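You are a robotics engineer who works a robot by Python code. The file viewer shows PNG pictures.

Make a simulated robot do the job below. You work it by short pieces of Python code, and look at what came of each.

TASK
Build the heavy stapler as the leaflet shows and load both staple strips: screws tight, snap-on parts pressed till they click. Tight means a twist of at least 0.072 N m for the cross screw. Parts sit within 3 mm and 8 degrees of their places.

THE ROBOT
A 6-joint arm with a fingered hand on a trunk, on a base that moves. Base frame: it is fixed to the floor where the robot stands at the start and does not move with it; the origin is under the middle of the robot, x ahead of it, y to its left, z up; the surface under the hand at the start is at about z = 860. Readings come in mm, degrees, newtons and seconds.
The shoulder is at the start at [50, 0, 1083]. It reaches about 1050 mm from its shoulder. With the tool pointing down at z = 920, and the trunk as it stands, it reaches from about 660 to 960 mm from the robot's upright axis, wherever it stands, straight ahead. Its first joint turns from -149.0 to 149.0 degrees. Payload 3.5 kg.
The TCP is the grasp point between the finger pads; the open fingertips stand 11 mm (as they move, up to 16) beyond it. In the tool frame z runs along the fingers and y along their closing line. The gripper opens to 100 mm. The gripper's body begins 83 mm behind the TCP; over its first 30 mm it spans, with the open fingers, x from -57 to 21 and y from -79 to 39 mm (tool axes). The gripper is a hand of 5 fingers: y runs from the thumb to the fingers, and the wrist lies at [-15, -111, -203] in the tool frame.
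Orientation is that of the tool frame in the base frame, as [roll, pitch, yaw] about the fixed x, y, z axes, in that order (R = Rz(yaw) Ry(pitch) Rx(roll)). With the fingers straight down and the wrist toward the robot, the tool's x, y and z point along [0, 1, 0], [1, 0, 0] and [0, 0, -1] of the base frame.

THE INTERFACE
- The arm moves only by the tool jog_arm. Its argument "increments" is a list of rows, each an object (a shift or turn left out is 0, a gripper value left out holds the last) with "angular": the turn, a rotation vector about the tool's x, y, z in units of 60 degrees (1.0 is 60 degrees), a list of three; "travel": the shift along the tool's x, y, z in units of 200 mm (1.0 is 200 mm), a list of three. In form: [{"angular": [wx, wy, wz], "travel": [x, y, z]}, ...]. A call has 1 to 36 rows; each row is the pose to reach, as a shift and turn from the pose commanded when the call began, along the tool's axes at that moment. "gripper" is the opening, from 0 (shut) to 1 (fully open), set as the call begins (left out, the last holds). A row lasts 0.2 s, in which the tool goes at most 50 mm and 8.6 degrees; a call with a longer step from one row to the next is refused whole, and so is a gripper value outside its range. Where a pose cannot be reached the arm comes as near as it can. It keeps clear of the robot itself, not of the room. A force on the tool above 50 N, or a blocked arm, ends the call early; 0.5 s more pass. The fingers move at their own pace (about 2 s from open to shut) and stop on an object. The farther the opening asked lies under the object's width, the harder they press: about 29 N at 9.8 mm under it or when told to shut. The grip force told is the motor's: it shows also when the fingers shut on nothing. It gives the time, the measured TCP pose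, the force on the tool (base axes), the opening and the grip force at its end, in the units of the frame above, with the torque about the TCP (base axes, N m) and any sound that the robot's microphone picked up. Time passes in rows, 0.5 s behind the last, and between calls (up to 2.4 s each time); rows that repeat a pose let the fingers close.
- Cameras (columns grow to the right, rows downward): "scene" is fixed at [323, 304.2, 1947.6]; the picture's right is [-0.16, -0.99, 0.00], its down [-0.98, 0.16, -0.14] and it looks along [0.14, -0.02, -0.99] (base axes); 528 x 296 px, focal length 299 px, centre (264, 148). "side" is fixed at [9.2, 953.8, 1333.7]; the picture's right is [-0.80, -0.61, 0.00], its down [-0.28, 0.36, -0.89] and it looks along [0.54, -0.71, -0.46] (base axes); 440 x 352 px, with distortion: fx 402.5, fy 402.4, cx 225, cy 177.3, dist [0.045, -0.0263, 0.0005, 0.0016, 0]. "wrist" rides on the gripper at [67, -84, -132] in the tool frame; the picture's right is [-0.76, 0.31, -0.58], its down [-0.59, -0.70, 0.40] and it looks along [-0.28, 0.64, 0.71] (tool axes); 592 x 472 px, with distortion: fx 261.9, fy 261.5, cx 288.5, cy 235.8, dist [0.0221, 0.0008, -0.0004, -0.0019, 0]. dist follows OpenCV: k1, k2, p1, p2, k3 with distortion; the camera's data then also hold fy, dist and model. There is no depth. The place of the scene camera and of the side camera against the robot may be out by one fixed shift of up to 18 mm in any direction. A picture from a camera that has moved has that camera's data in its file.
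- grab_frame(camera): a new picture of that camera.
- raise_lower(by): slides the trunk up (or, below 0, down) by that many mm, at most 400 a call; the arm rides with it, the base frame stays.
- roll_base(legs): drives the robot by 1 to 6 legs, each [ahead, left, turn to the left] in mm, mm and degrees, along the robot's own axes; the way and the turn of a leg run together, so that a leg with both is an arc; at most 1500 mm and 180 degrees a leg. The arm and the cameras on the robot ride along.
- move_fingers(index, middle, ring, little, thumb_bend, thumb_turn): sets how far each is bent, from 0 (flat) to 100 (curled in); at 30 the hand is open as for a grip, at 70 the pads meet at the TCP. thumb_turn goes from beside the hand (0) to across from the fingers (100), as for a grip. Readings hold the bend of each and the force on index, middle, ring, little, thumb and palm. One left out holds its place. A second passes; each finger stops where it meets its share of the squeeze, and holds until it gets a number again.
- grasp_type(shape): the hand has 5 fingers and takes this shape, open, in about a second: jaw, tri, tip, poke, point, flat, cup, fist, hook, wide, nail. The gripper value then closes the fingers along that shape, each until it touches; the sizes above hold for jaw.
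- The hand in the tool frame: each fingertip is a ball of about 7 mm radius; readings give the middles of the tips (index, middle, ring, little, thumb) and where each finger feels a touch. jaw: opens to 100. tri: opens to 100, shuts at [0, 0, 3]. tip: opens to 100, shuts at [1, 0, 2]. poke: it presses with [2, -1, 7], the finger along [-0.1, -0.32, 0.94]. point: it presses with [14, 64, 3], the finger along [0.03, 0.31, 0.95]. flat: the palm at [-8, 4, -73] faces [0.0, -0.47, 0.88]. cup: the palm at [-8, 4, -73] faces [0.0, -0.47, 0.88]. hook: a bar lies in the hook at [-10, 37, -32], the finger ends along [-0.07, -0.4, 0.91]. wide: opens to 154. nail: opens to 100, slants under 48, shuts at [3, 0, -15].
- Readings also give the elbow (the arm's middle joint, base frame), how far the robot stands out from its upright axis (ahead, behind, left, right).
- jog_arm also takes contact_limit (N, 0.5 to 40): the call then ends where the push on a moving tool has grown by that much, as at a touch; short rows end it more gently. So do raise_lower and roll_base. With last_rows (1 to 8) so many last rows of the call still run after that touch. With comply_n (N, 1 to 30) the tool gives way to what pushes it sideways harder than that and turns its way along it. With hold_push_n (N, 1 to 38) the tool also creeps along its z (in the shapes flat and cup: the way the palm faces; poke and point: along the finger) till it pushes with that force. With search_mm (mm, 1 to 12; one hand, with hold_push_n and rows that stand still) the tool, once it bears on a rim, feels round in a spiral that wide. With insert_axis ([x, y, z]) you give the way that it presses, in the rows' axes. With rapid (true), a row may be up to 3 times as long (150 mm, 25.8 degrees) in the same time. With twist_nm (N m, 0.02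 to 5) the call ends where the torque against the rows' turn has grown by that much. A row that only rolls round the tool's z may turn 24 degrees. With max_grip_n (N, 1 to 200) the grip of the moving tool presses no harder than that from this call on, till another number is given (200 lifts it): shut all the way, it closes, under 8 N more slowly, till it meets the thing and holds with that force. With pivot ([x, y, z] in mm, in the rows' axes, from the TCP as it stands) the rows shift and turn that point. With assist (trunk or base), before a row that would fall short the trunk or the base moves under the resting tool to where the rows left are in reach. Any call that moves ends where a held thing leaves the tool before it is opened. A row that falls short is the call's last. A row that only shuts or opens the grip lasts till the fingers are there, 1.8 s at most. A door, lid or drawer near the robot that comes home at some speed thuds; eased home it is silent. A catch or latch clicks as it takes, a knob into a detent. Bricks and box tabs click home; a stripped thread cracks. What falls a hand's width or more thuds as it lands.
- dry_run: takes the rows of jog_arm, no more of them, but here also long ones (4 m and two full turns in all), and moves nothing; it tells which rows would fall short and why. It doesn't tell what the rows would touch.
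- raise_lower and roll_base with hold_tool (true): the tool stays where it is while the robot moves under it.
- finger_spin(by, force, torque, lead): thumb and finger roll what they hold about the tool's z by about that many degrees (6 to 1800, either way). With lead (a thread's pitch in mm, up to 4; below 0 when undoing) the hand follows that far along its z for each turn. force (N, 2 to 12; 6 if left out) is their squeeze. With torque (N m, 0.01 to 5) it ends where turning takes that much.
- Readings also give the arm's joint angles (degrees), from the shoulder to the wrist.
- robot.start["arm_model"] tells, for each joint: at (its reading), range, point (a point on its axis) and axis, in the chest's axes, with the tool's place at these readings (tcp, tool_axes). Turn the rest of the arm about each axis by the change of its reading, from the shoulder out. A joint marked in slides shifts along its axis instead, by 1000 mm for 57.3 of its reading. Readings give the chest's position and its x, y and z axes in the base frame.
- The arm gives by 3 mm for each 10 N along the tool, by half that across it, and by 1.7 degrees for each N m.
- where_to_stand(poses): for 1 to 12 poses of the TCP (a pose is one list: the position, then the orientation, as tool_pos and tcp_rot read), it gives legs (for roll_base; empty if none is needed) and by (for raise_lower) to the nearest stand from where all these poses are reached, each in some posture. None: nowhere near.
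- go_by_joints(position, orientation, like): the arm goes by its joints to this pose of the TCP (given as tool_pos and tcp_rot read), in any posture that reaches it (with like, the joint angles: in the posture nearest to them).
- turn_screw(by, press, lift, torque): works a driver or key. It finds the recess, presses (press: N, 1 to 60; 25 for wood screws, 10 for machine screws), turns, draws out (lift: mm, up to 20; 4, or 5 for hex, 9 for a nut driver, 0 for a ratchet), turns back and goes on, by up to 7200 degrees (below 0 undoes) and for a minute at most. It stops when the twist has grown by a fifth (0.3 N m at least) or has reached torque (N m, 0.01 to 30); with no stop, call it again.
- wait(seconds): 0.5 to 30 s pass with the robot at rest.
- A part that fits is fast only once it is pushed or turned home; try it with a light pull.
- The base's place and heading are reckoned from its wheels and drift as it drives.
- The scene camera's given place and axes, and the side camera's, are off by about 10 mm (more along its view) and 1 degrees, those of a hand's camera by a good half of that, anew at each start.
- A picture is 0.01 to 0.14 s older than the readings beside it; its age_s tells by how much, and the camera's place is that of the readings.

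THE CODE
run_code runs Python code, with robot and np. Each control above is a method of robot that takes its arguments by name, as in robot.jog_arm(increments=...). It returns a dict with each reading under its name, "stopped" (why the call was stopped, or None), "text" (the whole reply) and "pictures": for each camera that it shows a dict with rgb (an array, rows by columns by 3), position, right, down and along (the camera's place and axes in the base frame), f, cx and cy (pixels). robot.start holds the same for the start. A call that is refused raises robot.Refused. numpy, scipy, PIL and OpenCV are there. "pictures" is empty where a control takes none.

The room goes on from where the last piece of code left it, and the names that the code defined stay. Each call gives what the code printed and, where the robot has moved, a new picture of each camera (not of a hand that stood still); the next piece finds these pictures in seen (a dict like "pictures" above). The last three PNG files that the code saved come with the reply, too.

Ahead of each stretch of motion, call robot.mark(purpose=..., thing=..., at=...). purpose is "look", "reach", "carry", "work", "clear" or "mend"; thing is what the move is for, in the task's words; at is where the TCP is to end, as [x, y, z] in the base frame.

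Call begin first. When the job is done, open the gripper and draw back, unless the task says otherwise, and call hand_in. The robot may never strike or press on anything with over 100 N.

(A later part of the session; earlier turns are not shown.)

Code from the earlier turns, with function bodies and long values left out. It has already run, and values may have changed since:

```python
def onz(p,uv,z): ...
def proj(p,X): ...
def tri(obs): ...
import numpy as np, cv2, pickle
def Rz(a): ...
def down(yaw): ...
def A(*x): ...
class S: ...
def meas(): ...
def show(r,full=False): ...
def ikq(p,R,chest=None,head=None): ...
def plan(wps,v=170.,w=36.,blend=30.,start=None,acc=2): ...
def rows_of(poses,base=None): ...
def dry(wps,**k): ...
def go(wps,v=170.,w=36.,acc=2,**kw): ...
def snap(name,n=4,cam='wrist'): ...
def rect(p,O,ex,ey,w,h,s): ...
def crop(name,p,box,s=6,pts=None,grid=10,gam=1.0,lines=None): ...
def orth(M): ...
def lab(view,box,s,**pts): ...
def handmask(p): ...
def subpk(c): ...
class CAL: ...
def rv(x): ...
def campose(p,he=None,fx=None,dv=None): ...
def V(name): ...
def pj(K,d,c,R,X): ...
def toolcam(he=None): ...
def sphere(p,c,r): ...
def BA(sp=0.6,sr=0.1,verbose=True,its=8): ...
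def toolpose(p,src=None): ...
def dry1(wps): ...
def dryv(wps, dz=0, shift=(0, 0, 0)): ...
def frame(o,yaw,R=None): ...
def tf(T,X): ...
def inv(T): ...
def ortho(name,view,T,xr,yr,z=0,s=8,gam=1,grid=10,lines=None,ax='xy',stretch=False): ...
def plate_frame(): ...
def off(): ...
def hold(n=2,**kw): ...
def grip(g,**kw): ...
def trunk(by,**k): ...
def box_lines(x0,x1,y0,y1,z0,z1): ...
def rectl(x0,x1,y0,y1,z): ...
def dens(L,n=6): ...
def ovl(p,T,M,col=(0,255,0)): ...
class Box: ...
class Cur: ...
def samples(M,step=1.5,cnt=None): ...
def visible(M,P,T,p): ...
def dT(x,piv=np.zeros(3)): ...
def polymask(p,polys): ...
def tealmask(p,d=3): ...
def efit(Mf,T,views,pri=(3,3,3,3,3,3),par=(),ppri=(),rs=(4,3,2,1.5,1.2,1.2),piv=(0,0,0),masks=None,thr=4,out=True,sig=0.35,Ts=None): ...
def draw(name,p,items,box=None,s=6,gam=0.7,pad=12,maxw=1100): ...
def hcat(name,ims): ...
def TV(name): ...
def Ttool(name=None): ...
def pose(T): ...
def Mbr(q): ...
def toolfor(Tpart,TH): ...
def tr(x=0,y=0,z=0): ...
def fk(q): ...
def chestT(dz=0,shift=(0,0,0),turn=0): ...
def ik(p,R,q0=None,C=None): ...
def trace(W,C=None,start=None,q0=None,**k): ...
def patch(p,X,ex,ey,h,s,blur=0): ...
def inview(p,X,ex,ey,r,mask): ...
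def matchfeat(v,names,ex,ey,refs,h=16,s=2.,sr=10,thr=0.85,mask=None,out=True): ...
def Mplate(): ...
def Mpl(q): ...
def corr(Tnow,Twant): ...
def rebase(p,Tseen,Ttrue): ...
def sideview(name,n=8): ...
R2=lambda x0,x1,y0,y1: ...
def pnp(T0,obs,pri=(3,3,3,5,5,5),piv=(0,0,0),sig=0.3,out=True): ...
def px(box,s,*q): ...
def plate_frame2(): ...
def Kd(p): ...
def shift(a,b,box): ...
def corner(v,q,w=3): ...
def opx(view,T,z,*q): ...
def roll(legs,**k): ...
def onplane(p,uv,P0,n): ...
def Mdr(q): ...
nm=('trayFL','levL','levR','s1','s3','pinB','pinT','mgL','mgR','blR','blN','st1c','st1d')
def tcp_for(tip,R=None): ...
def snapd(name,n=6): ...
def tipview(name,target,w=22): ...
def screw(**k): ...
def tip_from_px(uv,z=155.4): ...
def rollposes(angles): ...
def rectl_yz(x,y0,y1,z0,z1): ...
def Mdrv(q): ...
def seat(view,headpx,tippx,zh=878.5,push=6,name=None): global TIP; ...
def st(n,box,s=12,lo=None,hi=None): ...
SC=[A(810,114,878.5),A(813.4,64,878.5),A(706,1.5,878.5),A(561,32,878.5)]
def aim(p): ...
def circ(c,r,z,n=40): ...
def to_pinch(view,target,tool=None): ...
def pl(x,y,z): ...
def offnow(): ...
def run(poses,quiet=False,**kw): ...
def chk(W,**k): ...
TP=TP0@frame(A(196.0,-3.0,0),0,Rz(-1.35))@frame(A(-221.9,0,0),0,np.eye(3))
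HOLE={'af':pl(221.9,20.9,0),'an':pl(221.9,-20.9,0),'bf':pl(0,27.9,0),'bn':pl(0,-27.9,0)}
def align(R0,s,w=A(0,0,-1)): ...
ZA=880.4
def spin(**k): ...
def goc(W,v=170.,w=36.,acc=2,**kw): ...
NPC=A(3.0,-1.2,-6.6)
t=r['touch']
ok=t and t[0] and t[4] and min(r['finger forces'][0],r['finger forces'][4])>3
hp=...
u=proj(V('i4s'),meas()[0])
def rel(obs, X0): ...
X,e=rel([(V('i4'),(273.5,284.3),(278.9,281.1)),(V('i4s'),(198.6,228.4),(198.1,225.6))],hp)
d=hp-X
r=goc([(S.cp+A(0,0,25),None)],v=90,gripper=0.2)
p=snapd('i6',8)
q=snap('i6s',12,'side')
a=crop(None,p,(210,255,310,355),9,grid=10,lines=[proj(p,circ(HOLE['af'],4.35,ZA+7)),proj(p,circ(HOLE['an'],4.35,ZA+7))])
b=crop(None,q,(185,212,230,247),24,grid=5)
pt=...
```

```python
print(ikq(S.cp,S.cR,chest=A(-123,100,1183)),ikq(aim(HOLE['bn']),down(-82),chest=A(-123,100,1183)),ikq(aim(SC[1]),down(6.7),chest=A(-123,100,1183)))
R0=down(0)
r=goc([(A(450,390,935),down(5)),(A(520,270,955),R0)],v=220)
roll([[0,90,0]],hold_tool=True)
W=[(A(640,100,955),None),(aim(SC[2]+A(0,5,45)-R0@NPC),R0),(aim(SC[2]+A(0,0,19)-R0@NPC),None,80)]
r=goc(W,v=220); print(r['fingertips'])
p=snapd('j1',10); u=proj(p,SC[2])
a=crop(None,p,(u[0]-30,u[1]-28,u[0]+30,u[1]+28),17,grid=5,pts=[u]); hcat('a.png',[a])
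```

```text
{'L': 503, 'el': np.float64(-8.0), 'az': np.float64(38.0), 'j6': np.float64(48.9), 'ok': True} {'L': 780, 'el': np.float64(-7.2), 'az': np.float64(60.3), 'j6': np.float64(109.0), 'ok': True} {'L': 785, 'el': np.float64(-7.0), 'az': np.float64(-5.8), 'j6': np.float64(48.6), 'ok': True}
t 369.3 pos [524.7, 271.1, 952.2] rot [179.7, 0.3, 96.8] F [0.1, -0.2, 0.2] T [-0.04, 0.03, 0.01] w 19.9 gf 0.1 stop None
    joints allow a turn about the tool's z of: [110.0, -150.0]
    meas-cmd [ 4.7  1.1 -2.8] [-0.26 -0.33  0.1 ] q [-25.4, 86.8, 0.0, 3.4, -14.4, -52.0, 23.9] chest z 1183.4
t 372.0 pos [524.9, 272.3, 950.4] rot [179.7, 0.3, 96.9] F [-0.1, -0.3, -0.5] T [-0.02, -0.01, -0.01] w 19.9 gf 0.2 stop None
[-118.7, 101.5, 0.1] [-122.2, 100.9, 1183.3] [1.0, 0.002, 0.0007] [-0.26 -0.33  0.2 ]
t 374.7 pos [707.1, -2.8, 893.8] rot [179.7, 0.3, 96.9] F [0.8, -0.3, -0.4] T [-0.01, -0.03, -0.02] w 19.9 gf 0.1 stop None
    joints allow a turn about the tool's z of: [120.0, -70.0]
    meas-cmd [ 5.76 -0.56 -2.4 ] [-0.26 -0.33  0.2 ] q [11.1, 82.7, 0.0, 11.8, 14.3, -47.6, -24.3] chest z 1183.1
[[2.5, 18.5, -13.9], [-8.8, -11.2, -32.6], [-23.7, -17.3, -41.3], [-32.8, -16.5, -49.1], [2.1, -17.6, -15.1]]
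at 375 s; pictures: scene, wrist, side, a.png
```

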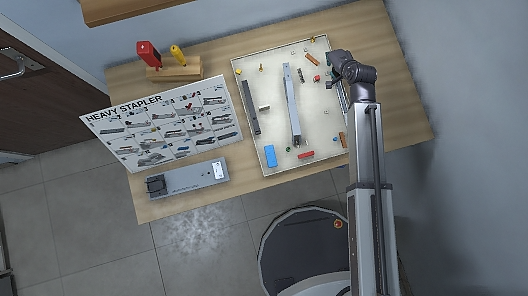

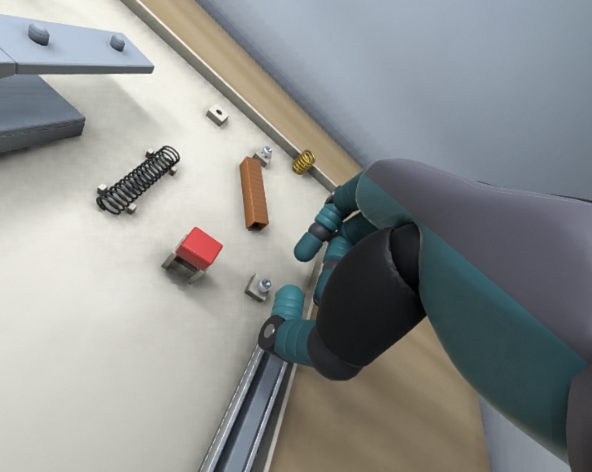

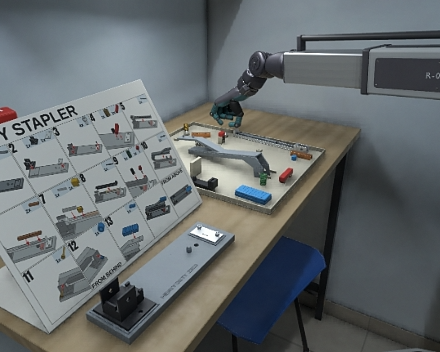

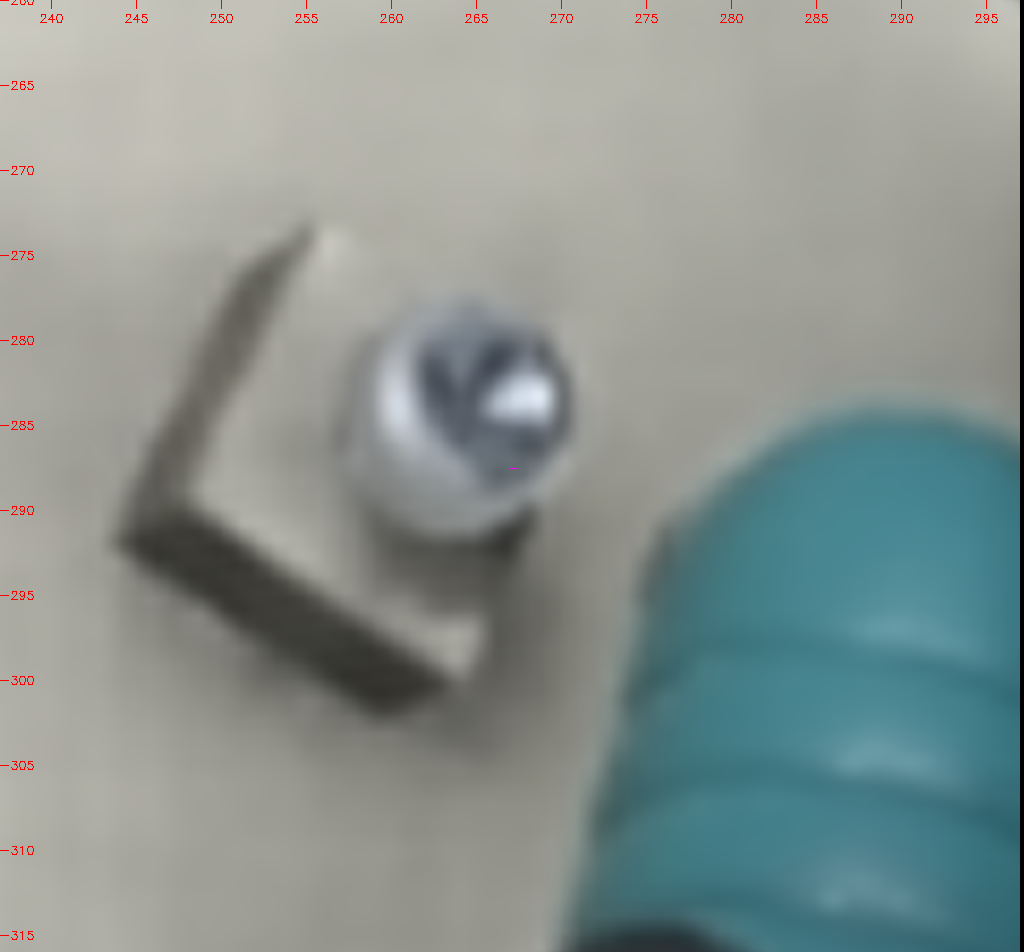

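```python
_D0=np.array([[0.,1,0],[1,0,0],[0,0,-1]]); R0=_D0.copy()
def down(yaw): return Rz(yaw)@_D0
import types
used={}
for k,f in list(globals().items()):
    if isinstance(f,types.FunctionType) and f.__globals__ is globals():
        def nm(c): 
            s=set(c.co_names)
            for x in c.co_consts:
                if isinstance(x,types.CodeType): s|=nm(x)
            return s
        for n in nm(f.__code__):
            if n in globals() and not isinstance(globals()[n],(types.FunctionType,types.ModuleType,type)): used.setdefault(n,[]).append(k)
print({k:v[:4] for k,v in used.items()})
for z in (878,884): print(z,onz(p,[(259,347),(230,410),(200,472)],z))
cs=onz(p,[(255.5,273),(248,289.5),(264.3,300)],870.7); bc=(cs[0]+cs[2])/2; h=onz(p,(265.9,283.5),878.6); print(bc,h)
```

```text
{'robot': ['grab', 'dry', 'run', 'dry1'], 'intr': ['Kd'], 'T': ['Rc', 'ray', 'ang', 'rows_of'], '_D0': ['down'], 'OFF': ['run', 'aim', 'roll', 'tcp_for'], 'OBS': ['lab', 'BA', 'matchfeat'], 'Rm': ['toolpose', 'campose', 'toolcam'], 'tm': ['toolpose', 'campose', 'toolcam'], 'sd': ['BA'], 'KNOWN': ['BA'], 'src': ['BA'], 'X': ['BA', 'plate_frame', 'matchfeat', 'plate_frame2'], 'TIPOBS': ['BA'], 'DR': ['aim', 'tcp_for', 'snapd'], 'AM': ['fk', 'trace'], 'x': ['ik', 'pnp'], 'TPs': ['sideview'], 'TIP': ['tcp_for', 'tipview', 'rollposes', 'seat'], 'PIN': ['to_pinch'], 'TP': ['pl']}
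878 [[672.44 -13.   878.  ]
 [639.41 -14.6  878.  ]
 [615.29 -15.15 878.  ]]
884 [[670.08 -10.35 884.  ]
 [638.42 -11.89 884.  ]
 [615.3  -12.41 884.  ]]
[707.84   3.85 870.7 ] [707.64   3.75 878.6 ]
at 375 s; pictures: none, as the robot has not moved
```

```python
Rn=down(-4); dd=A(h[0],h[1],0)-tf(Ttool('j1'),NPC); 
pin_cmd=S.cp+S.cR@NPC+A(dd[0],dd[1],0); pt=pin_cmd-Rn@NPC; pt[2]=870.3
r=goc([(pt+A(0,0,10),Rn),(pt,None,30)],v=45,acc=1)
p=snapd('j2',10); print(tf(Ttool('j2'),NPC),h)
a=crop(None,p,(255,245,325,305),16,grid=5,pts=[proj(p,h),proj(TV('j2'),NPC+A(0,0,-4.7))]); hcat('a.png',[a])
```

```text
t 376.0 pos [707.6, 0.2, 867.3] rot [179.7, 0.1, 86.3] F [0.5, -0.6, 0.9] T [0.01, -0.01, 0.01] w 19.9 gf 0.1 stop None
    joints allow a turn about the tool's z of: [110.0, -80.0]
    meas-cmd [ 5.68 -0.69 -3.  ] [-0.12 -0.29  0.3 ] q [9.2, 80.5, 0.0, 11.7, 4.6, -43.4, -7.7] chest z 1183.1
[707.73   3.57 874.07] [707.64   3.75 878.6 ]
at 376 s; pictures: scene, wrist, side, a.png
```

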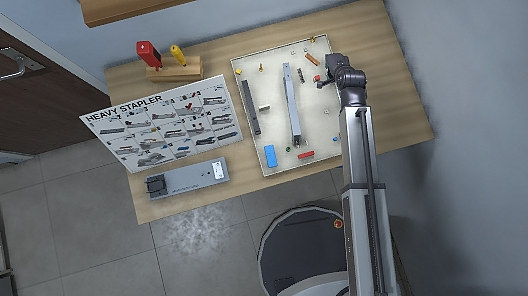

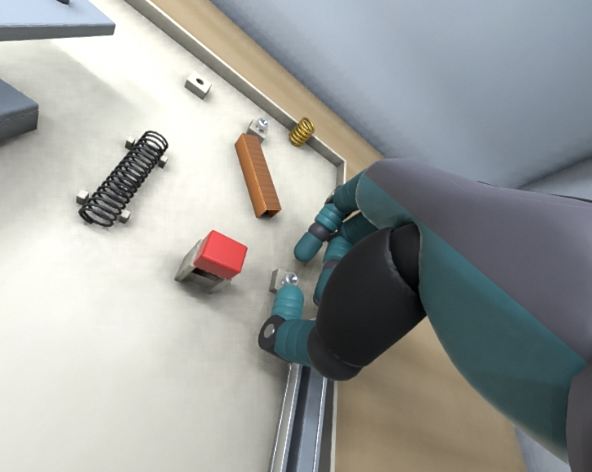

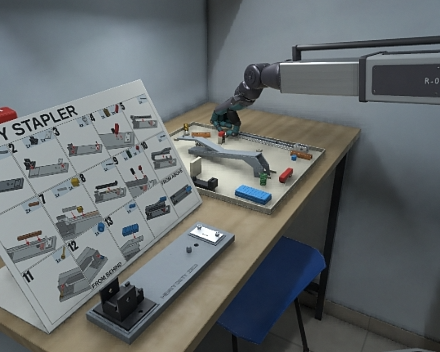

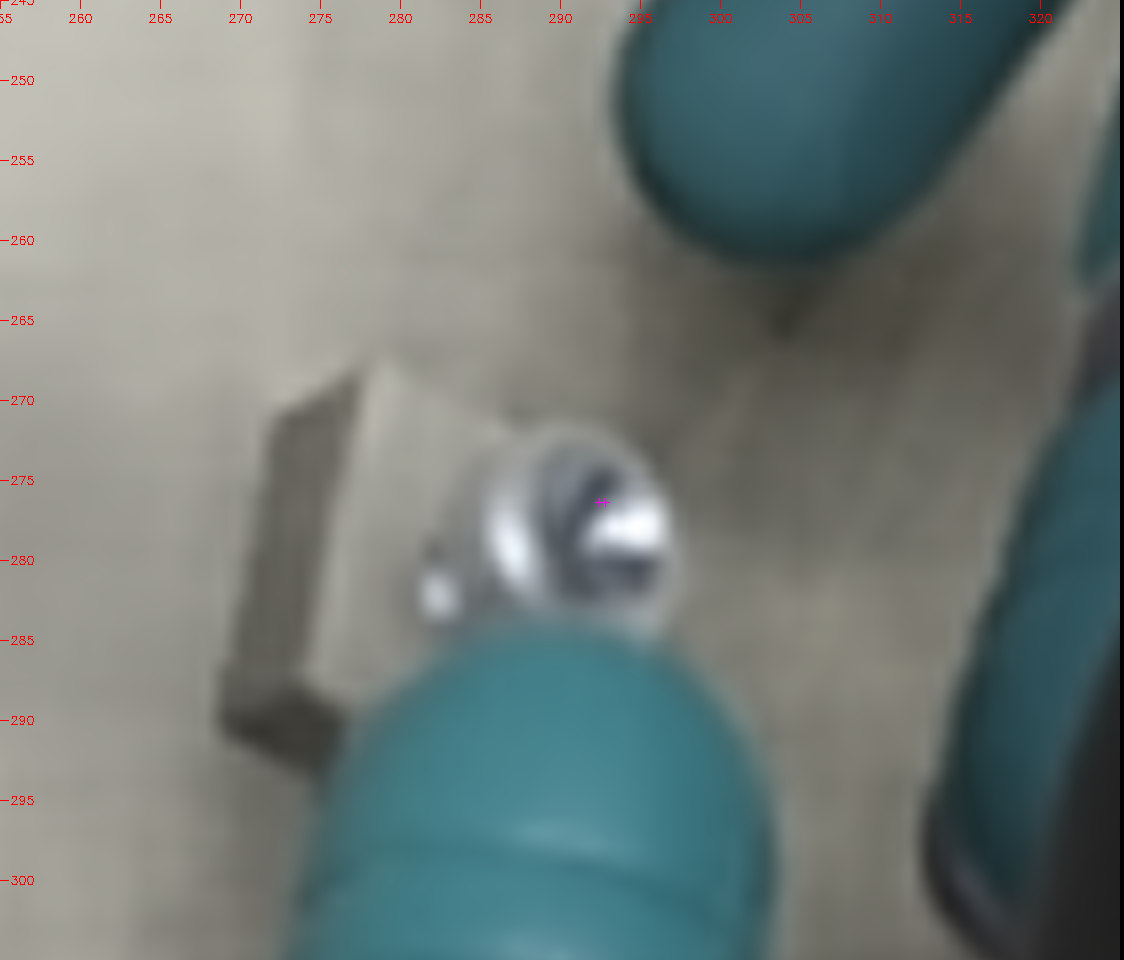

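```python
pt=S.cp-0.8*S.cR[:,0]+A(0,0,-0.7)
r=run([(pt,S.cR)]*11,gripper=0,max_grip_n=8); print(r['fingertips'],r['finger forces'])
robot.mark(purpose='carry',thing='third cross screw',at=list(HOLE['bf']+A(0,0,5)))
r=goc([(S.cp+A(0,0,8),None,25),(S.cp+A(0,0,50),None,90)],acc=1); print(r['fingertips'],r['finger forces'])
p=snapd('j3',8)
q=snap('j3s',16,'side'); q['fixed']='side'; u=proj(V('j3s'),meas()[0])
a=crop(None,p,(255,245,325,305),13,grid=5); b=crop(None,q,(u[0]-14,u[1]-14,u[0]+14,u[1]+14),28,grid=5); hcat('a.png',[a,b])
```

```text
t 378.5 pos [708.2, -0.9, 867.6] rot [179.7, 0.1, 86.3] F [1.7, -1.5, 1.4] T [0.06, 0.01, -0.02] w 0.0 gf 8.0 stop None
    mean force: [0.54, -0.5, 0.78] | touch: [[6.8, 3.6, -8.8], -, -, -, [5.7, -4.8, -11.2]] | joints allow a turn about the tool's z of: [110.0, -80.0]
    meas-cmd [ 6.33 -0.99 -2.  ] [-0.12 -0.29  0.3 ] q [9.3, 80.5, 0.0, 11.7, 4.7, -43.3, -7.9] chest z 1183.1
[[9.0, 5.8, -16.4], [-8.1, -16.6, -46.5], [-22.8, -20.1, -53.2], [-31.6, -16.6, -62.4], [1.9, -10.1, -15.2]] [10.6, 0.0, 0.0, 0.1, 9.3, 0.0]
t 380.0 pos [708.0, 0.7, 917.6] rot [179.7, 0.2, 86.3] F [-0.5, -0.2, -0.4] T [0.01, 0.0, 0.03] w 0.0 gf 7.2 stop None
    touch: [[6.5, 1.8, -9.0], -, -, -, [3.9, -4.8, -10.6]] | joints allow a turn about the tool's z of: [110.0, -90.0]
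    meas-cmd [ 6.13  0.61 -2.  ] [-0.22 -0.29  0.3 ] q [9.2, 84.6, 0.0, 11.3, 4.3, -47.5, -7.4] chest z 1183.1
[[7.2, 6.4, -16.4], [-7.5, -15.6, -49.1], [-22.8, -18.9, -55.3], [-31.7, -16.6, -63.3], [3.6, -9.8, -14.5]] [7.5, 0.0, 0.0, 0.1, 8.8, 0.0]
at 380 s; pictures: scene, wrist, side, a.png
```

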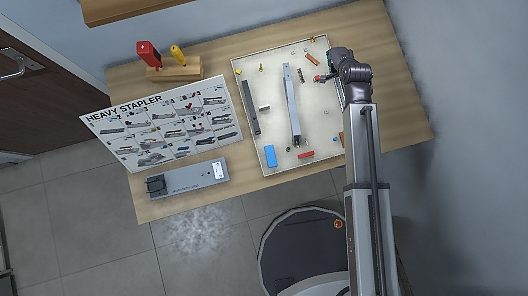

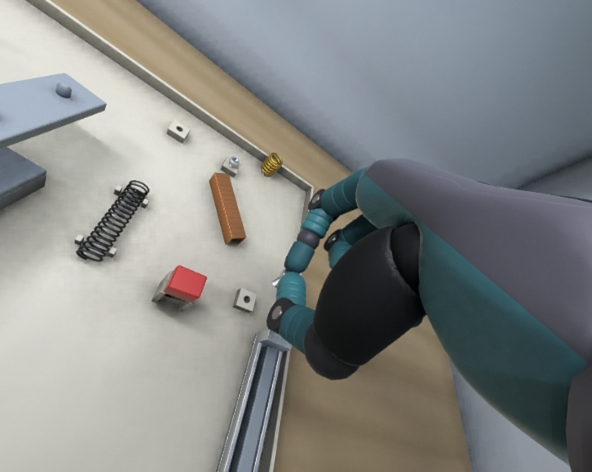

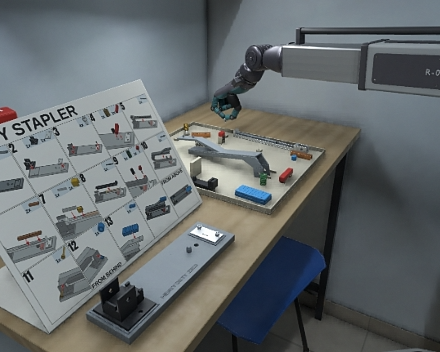

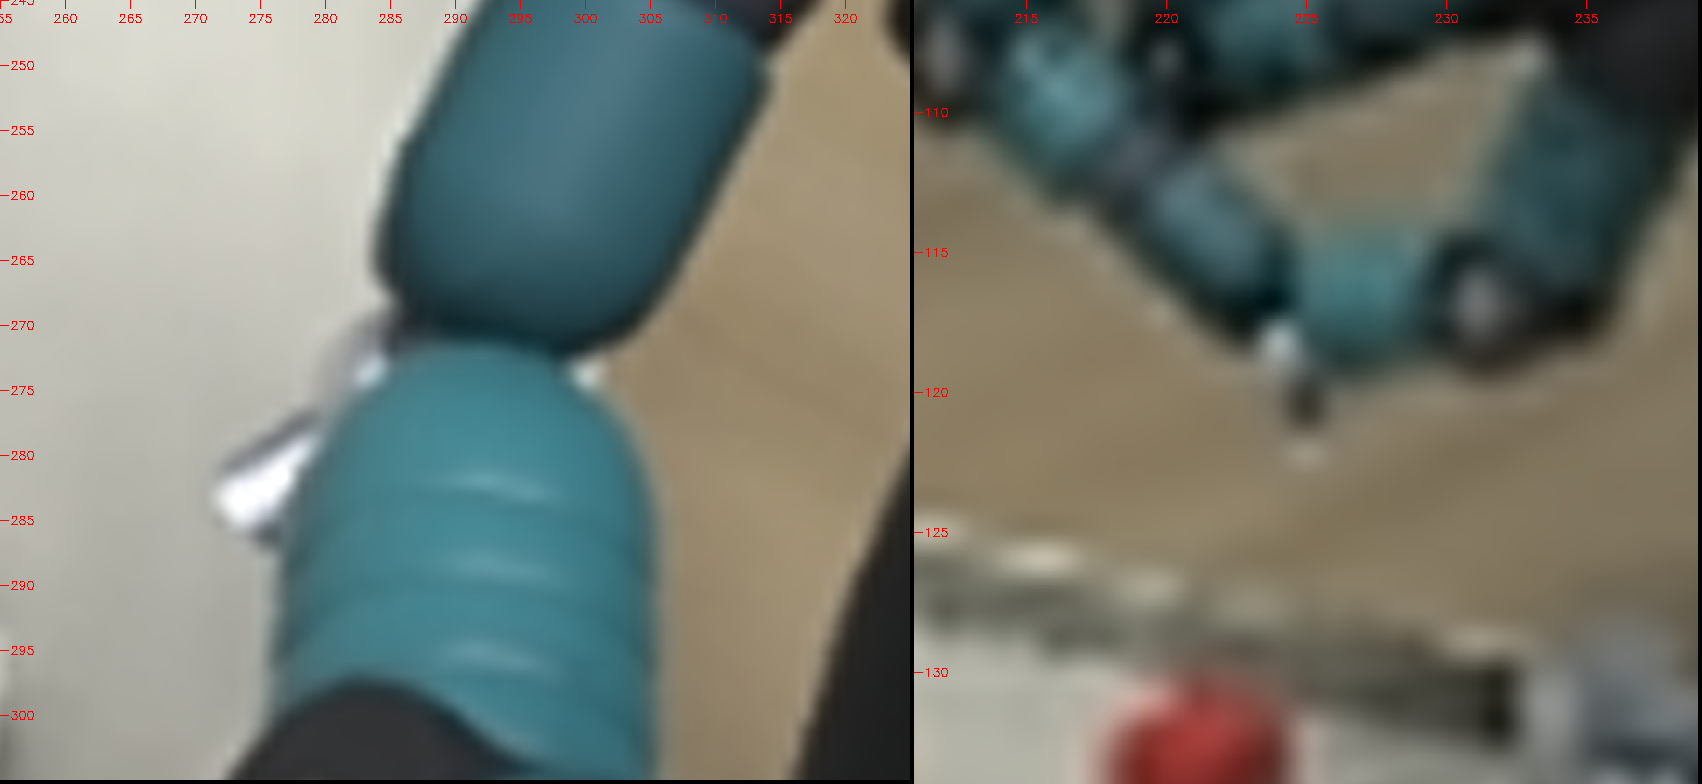

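```python
Tt=Ttool('j3'); vs=V('j3s'); tp2=np.array(S.last['fingertips'])[[0,4]]
o=proj(vs,tf(Tt,tp2)).mean(0)-A(224.4,115.9); print('offset',o)
X,e=tri([(V('j3'),(273.8,283.8)),(vs,A(225,122.3)+o)]); SHT=tf(inv(Tt),X); print(SHT,e)
for z in (2,3,4,5): print(onplane(TV('j3'),(273.8,283.8),A(0,0,z),A(0,0,1)))
SHT=onplane(TV('j3'),(273.8,283.8),A(0,0,3.5),A(0,0,1))
ZB=879.6; hb=A(*HOLE['bf'][:2],ZB); Rb=down(84); ey=TP[:3,1]; OFF=A(5.0,1.2,-5.0)
W=[(A(660,85,958),down(5)),(A(535,295,960),down(35)),(A(450,420,950),down(58)),(A(425,590,935),Rb),(aim(hb+7*ey+A(0,0,30)-Rb@SHT),None),(aim(hb+5*ey+A(0,0,11)-Rb@SHT),None,80)]
r=goc(W,v=240,w=42,max_grip_n=2.5); print(r['fingertips'],r['finger forces'])
p=snapd('j4',10)
a=crop(None,p,(225,235,325,335),10,grid=10,lines=[proj(p,circ(hb,3.15,ZB))],pts=[proj(TV('j4'),SHT)],gam=0.75); hcat('a.png',[a])
```

```text
offset [-0.38  0.03]
[ 5.35 -3.61  4.57] [array([0. , 0.9]), array([-0.2, -0. ])]
[ 6.72 -4.65  2.  ]
[ 6.29 -4.04  3.  ]
[ 5.86 -3.43  4.  ]
[ 5.43 -2.82  5.  ]
t 384.3 pos [423.4, 677.6, 892.2] rot [-180.0, 0.7, 174.2] F [-0.4, 0.2, -0.2] T [-0.01, -0.01, 0.0] w 0.0 gf 2.2 stop None
    touch: [[4.9, 3.2, -8.5], -, -, -, [4.1, -3.6, -11.1]] | joints allow a turn about the tool's z of: [150.0, -70.0]
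    meas-cmd [ 3.02 -0.02 -6.9 ] [-0.07 -0.7   0.2 ] q [-42.9, 82.7, 0.0, 11.8, 28.0, -56.2, -51.6] chest z 1183.5
[[5.5, 5.2, -16.0], [-9.7, -14.8, -40.3], [-23.1, -18.0, -48.0], [-32.4, -16.8, -56.1], [3.6, -9.8, -14.5]] [2.8, 0.1, 0.0, 0.0, 3.2, 0.0]
at 384 s; pictures: scene, wrist, side, a.png
```

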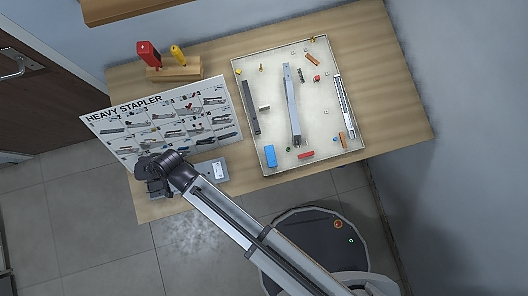

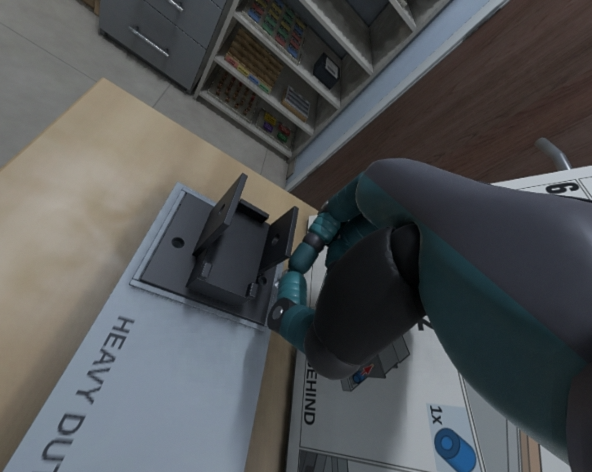

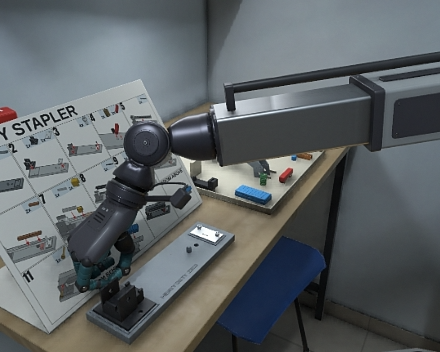

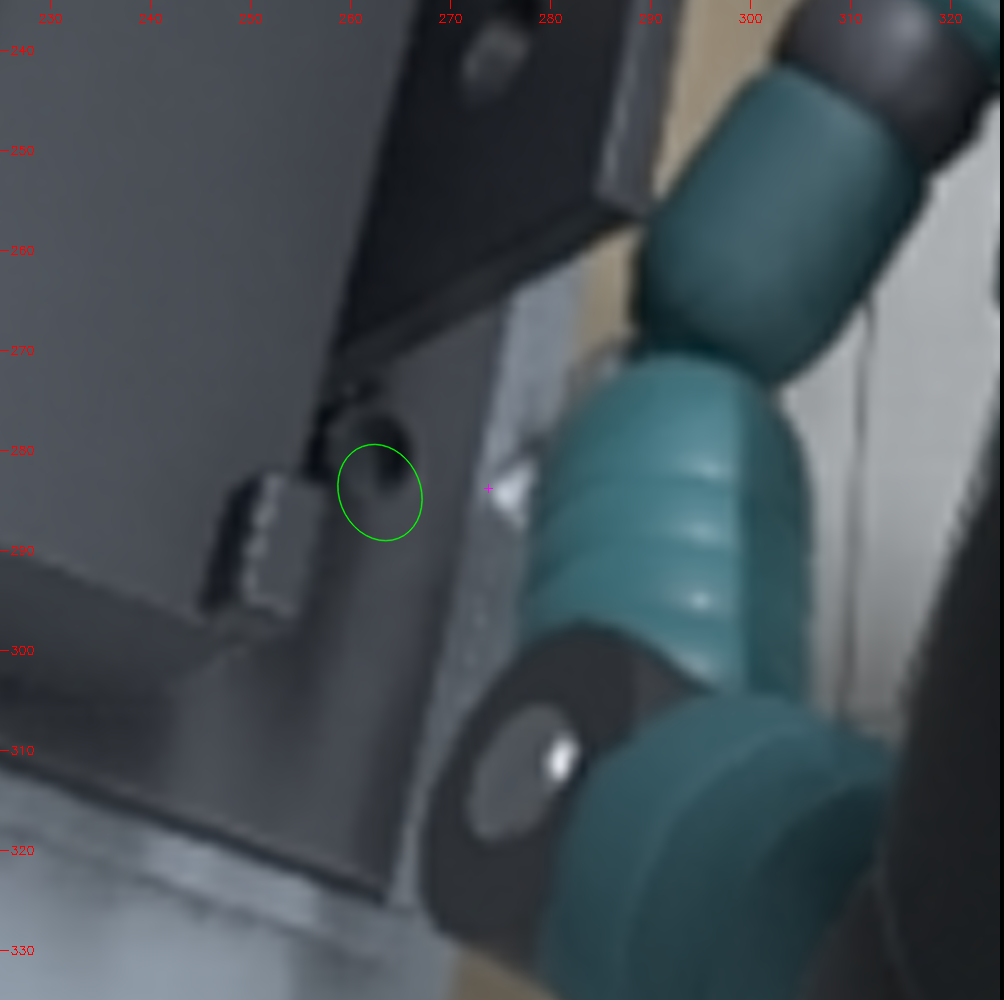

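```python
a=ortho(None,'j4',TP,(-45,35),(-45,45),z=3.2,s=11,gam=0.6,grid=5); b=ortho(None,'j4',TP,(-45,35),(-45,45),z=46.8,s=11,gam=0.6,grid=5,lines=[R2(-29.75,3.66,15.73,18.74),R2(-29.75,3.66,-18.74,-15.73)]); hcat('a.png',[a,b])
```

```text
at 384 s; pictures: a.png
```

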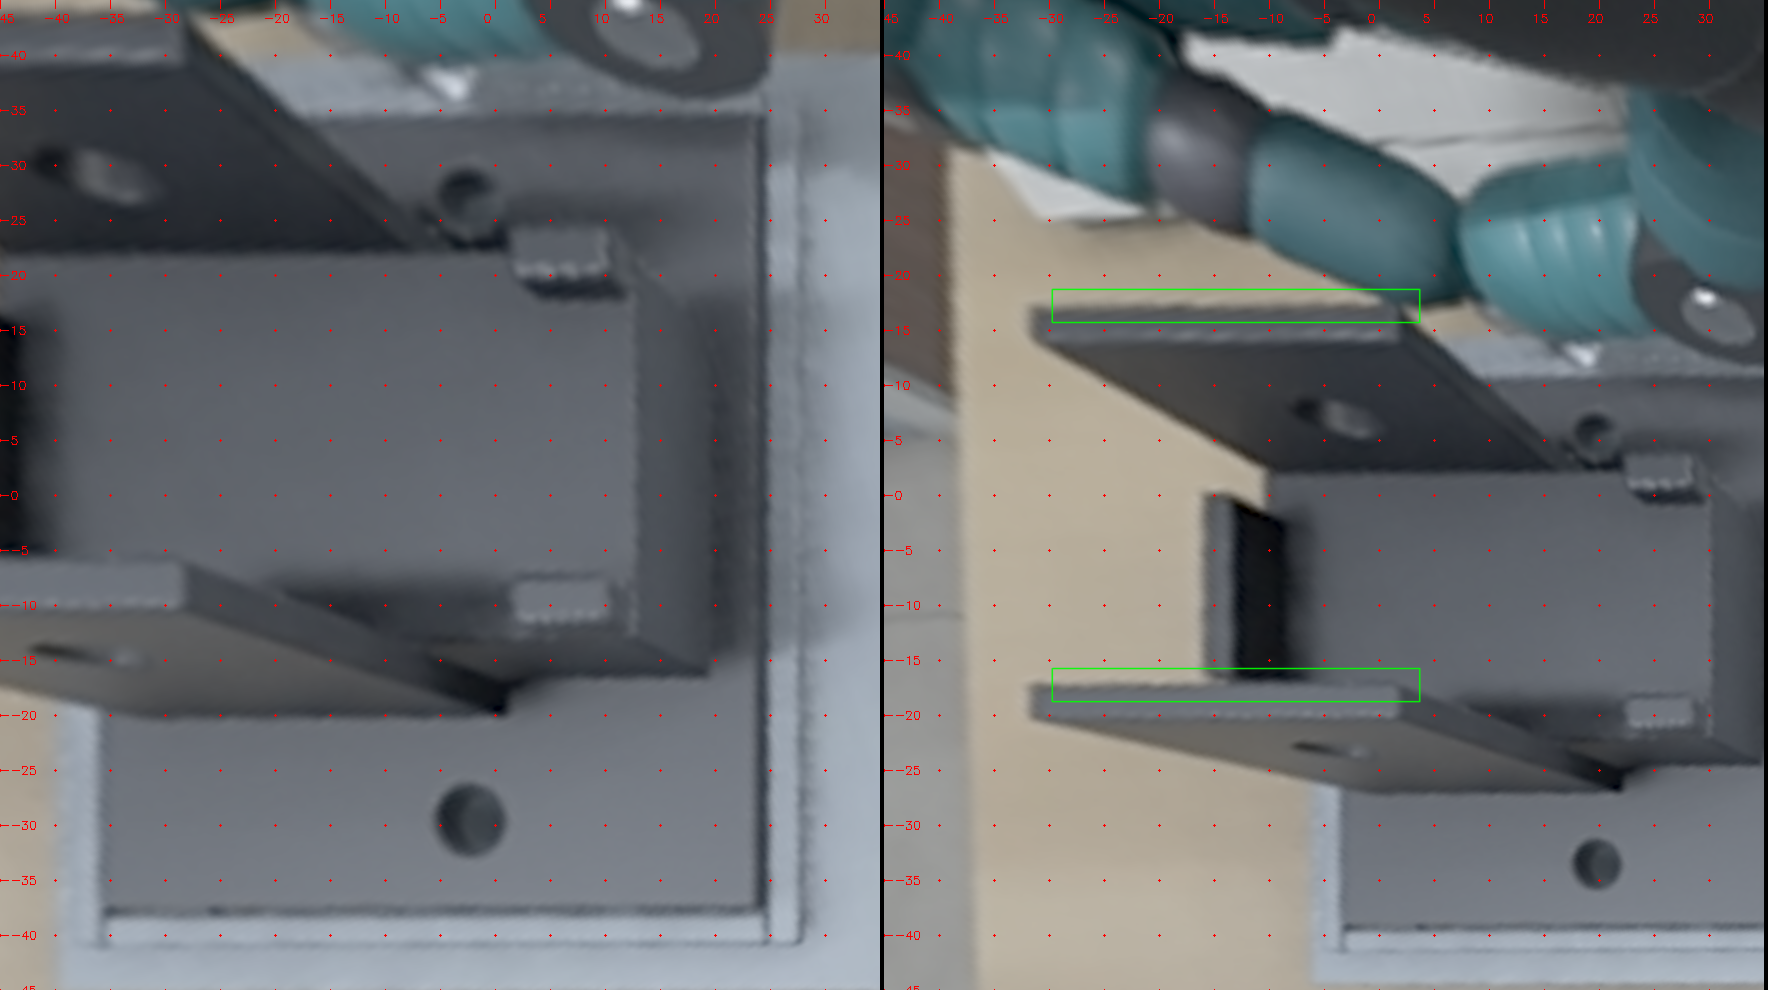

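```python
TP=TP@frame(A(-2.15,-1.4,0),0,np.eye(3)); HOLE={'af':pl(221.9,20.9,0),'an':pl(221.9,-20.9,0),'bf':pl(0,28,0),'bn':pl(0,-28,0)}
hb=A(*HOLE['bf'][:2],ZB); SHT=onplane(TV('j4'),(275.7,284.2),A(0,0,4.3),A(0,0,1)); d=hb-tf(Ttool('j4'),SHT); print(SHT,d,TP[:3,:3].T@d)
pt=S.cp+A(d[0],d[1],0)
r=run([(S.cp+A(d[0],d[1],-4)*0.5,S.cR),(pt+A(0,0,-4),S.cR)]+[(pt+A(0,0,-k),S.cR) for k in np.arange(5.5,-d[2]+5.1,1.8)],contact_limit=1.8); print(r['fingertips'],r['finger forces'],pt-S.cp)
p=snapd('j5',8)
a=crop(None,p,(245,245,325,325),12,grid=10,lines=[proj(p,circ(hb,3.15,ZB))],pts=[proj(TV('j5'),SHT)],gam=0.6); hcat('a.png',[a])
```

```text
[ 4.43 -2.7   4.3 ] [-6.05  2.14 -8.29] [-2.69 -5.83 -8.29]
t 386.4 pos [418.2, 678.5, 880.3] rot [-180.0, 0.7, 174.2] F [-0.1, 0.4, 0.0] T [-0.01, -0.02, -0.04] w 0.0 gf 2.2 stop stopped in row 7: the force on the tool changed by as much as was asked; the commanded pose now lies on the row's line, as far along as the tool got
    touch: [[4.7, 3.5, -9.1], -, -, -, [3.4, -3.3, -10.9]] | joints allow a turn about the tool's z of: [150.0, -70.0] | stopped in row 7: the force on the tool changed by as much as was asked; the commanded pose now lies on the row's line, as far along as the tool got
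    meas-cmd [ 5.   1.2 -5. ] [-0.07 -0.7   0.2 ] q [-43.4, 81.8, 0.0, 11.7, 28.1, -55.2, -51.6] chest z 1183.5
[[4.7, 4.8, -15.8], [-9.7, -14.8, -40.3], [-23.1, -18.0, -48.0], [-32.4, -16.8, -56.1], [1.5, -8.7, -14.7]] [3.9, 0.0, 0.0, 0.1, 2.5, 0.1] [ 1.13  2.46 13.8 ]
at 386 s; pictures: scene, wrist, side, a.png
```

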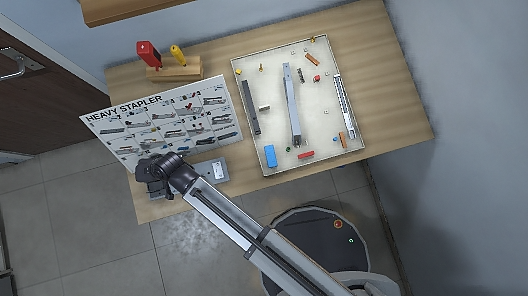

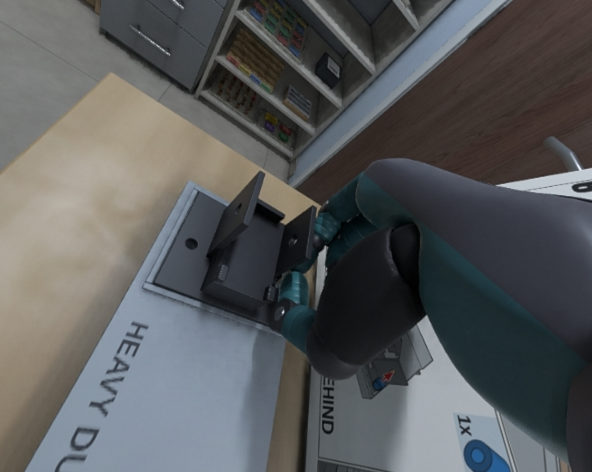

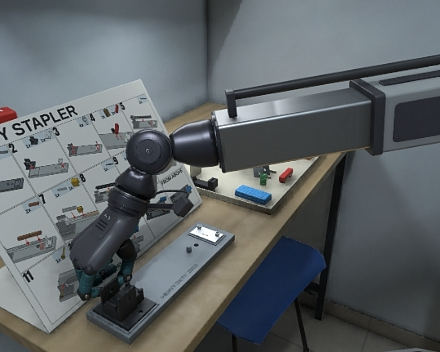

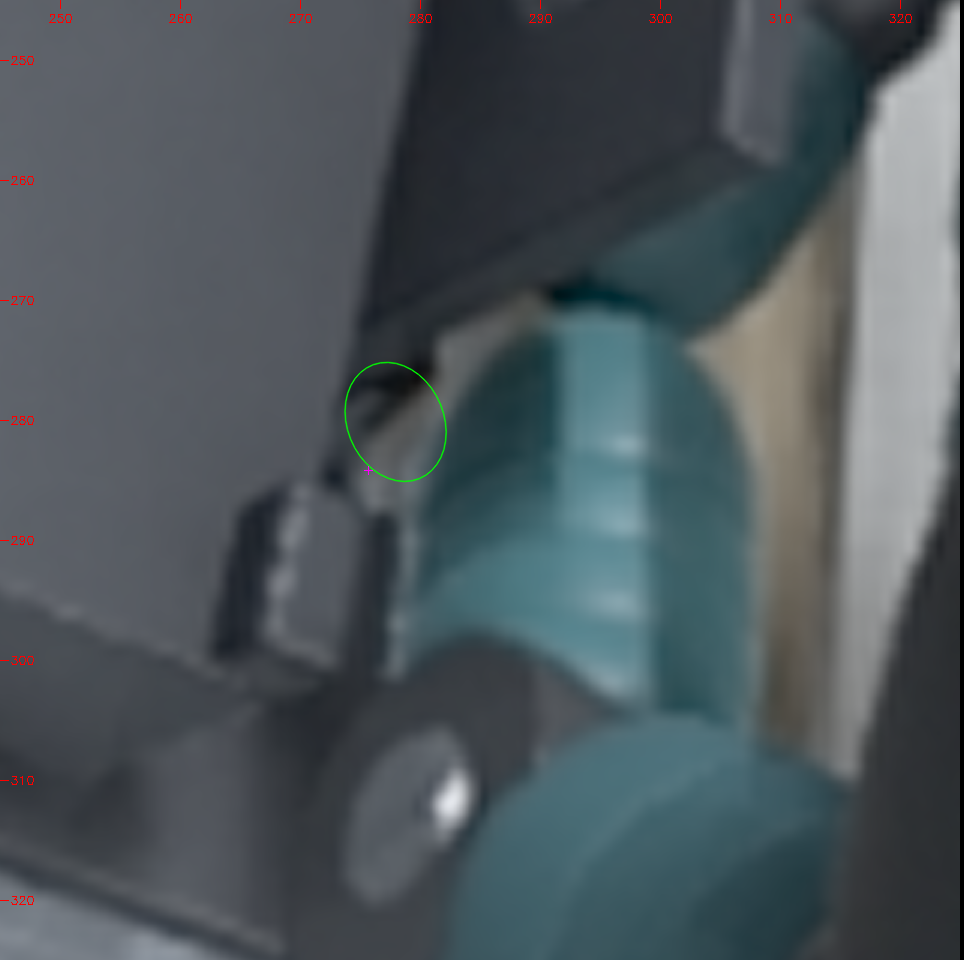

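```python
p=snapd('j5',24)
cc=lambda x,y,r:[(x+r*np.cos(t),y+r*np.sin(t)) for t in np.linspace(0,6.3,40)]
a=ortho(None,'j5',TP,(-25,30),(-42,45),z=3.2,s=11,gam=0.55,grid=5,lines=[cc(0,28,3.2),cc(0,-28,3.2)]); 
b=ortho(None,'j5',TP,(-12,12),(18,42),z=3.2,s=40,gam=0.7,grid=5,stretch=True); hcat('a.png',[a,b])
```

```text
at 386 s; pictures: a.png
```

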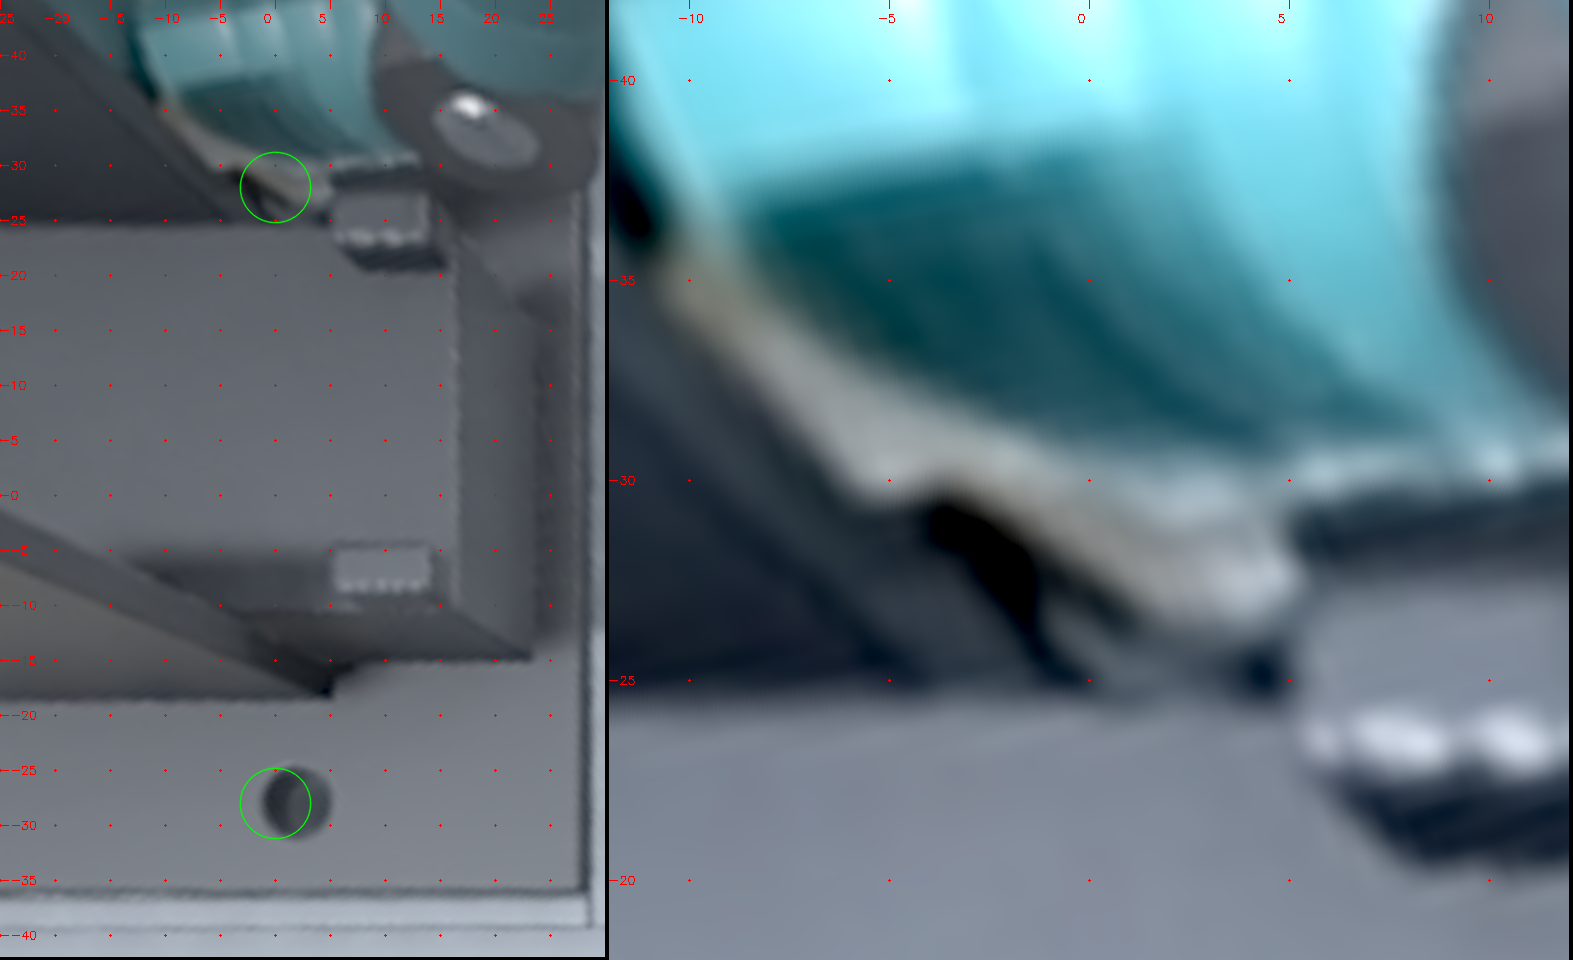

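```python
pt=S.cp+TP[:3,:3]@A(1.2,-0.8,0)
r=run([(pt,S.cR)]*2+[(pt+A(0,0,-k),S.cR) for k in (1.2,2.4,3.6)],contact_limit=1.8); print(r['fingertips'],r['finger forces'],pt-S.cp)
robot.mark(purpose='clear',thing='third cross screw',at=list(hb+A(0,0,60)))
r=run([(S.cp,S.cR)]*3,gripper=0.14,max_grip_n=200); print(r['fingertips'],r['finger forces'])
ey=TP[:3,1]
r=goc([(S.cp+1*ey+A(0,0,12),None,40),(S.cp+5*ey+A(0,0,30),None,80)],gripper=0.2)
p=snapd('j6',12)
a=ortho(None,'j6',TP,(-30,30),(-42,50),z=3.2,s=11,gam=0.55,grid=5,lines=[cc(0,28,3.2),cc(0,-28,3.2)]); b=ortho(None,'j6',TP,(-30,30),(-42,50),z=10.2,s=11,gam=0.55,grid=5,lines=[cc(0,28,4.35)]); hcat('a.png',[a,b])
```

```text
t 387.3 pos [418.0, 679.5, 882.0] rot [-180.0, 0.7, 174.2] F [-0.5, 0.4, 1.5] T [-0.01, 0.0, 0.03] w 0.0 gf 2.6 stop stopped in row 2: the force on the tool changed by as much as was asked; the commanded pose now lies on the row's line, as far along as the tool got
    touch: [[4.4, 3.3, -9.9], -, -, -, [4.2, -4.5, -9.6]] | joints allow a turn about the tool's z of: [150.0, -70.0] | stopped in row 2: the force on the tool changed by as much as was asked; the commanded pose now lies on the row's line, as far along as the tool got
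    meas-cmd [ 5.   1.2 -5. ] [-0.07 -0.7   0.2 ] q [-43.4, 81.8, 0.0, 11.7, 28.1, -55.2, -51.6] chest z 1183.5
[[4.7, 4.8, -15.8], [-9.7, -14.8, -40.3], [-23.1, -18.0, -48.0], [-32.4, -16.8, -56.1], [1.5, -8.7, -14.7]] [4.6, 0.0, 0.0, 0.0, 2.8, 0.0] [-0.49 -2.27 -1.7 ]
t 389.1 pos [418.1, 679.4, 881.5] rot [-180.0, 0.7, 174.2] F [-0.1, 0.0, 0.6] T [0.03, -0.03, 0.04] w 14.1 gf 0.1 stop None
    mean force: [-0.11, -0.16, 0.21] | joints allow a turn about the tool's z of: [150.0, -70.0]
    meas-cmd [ 5.1  1.1 -5.5] [-0.07 -0.7   0.2 ] q [-43.3, 81.8, 0.0, 11.7, 28.1, -55.2, -51.7] chest z 1183.5
[[3.2, 15.4, -13.3], [-8.7, -12.9, -34.0], [-24.4, -16.7, -40.8], [-33.1, -16.8, -48.7], [2.0, -15.6, -15.3]] [0.0, 0.1, 0.0, 0.1, 0.1, 0.1]
t 390.4 pos [421.8, 680.2, 912.7] rot [-180.0, 0.7, 174.2] F [0.8, 0.7, -0.4] T [-0.01, -0.02, 0.04] w 19.9 gf 0.1 stop None
    joints allow a turn about the tool's z of: [150.0, -70.0]
    meas-cmd [ 3.82  1.44 -4.3 ] [-0.07 -0.7   0.2 ] q [-43.1, 84.4, 0.0, 11.7, 27.4, -57.6, -50.4] chest z 1183.5
at 390 s; pictures: scene, wrist, side, a.png
```

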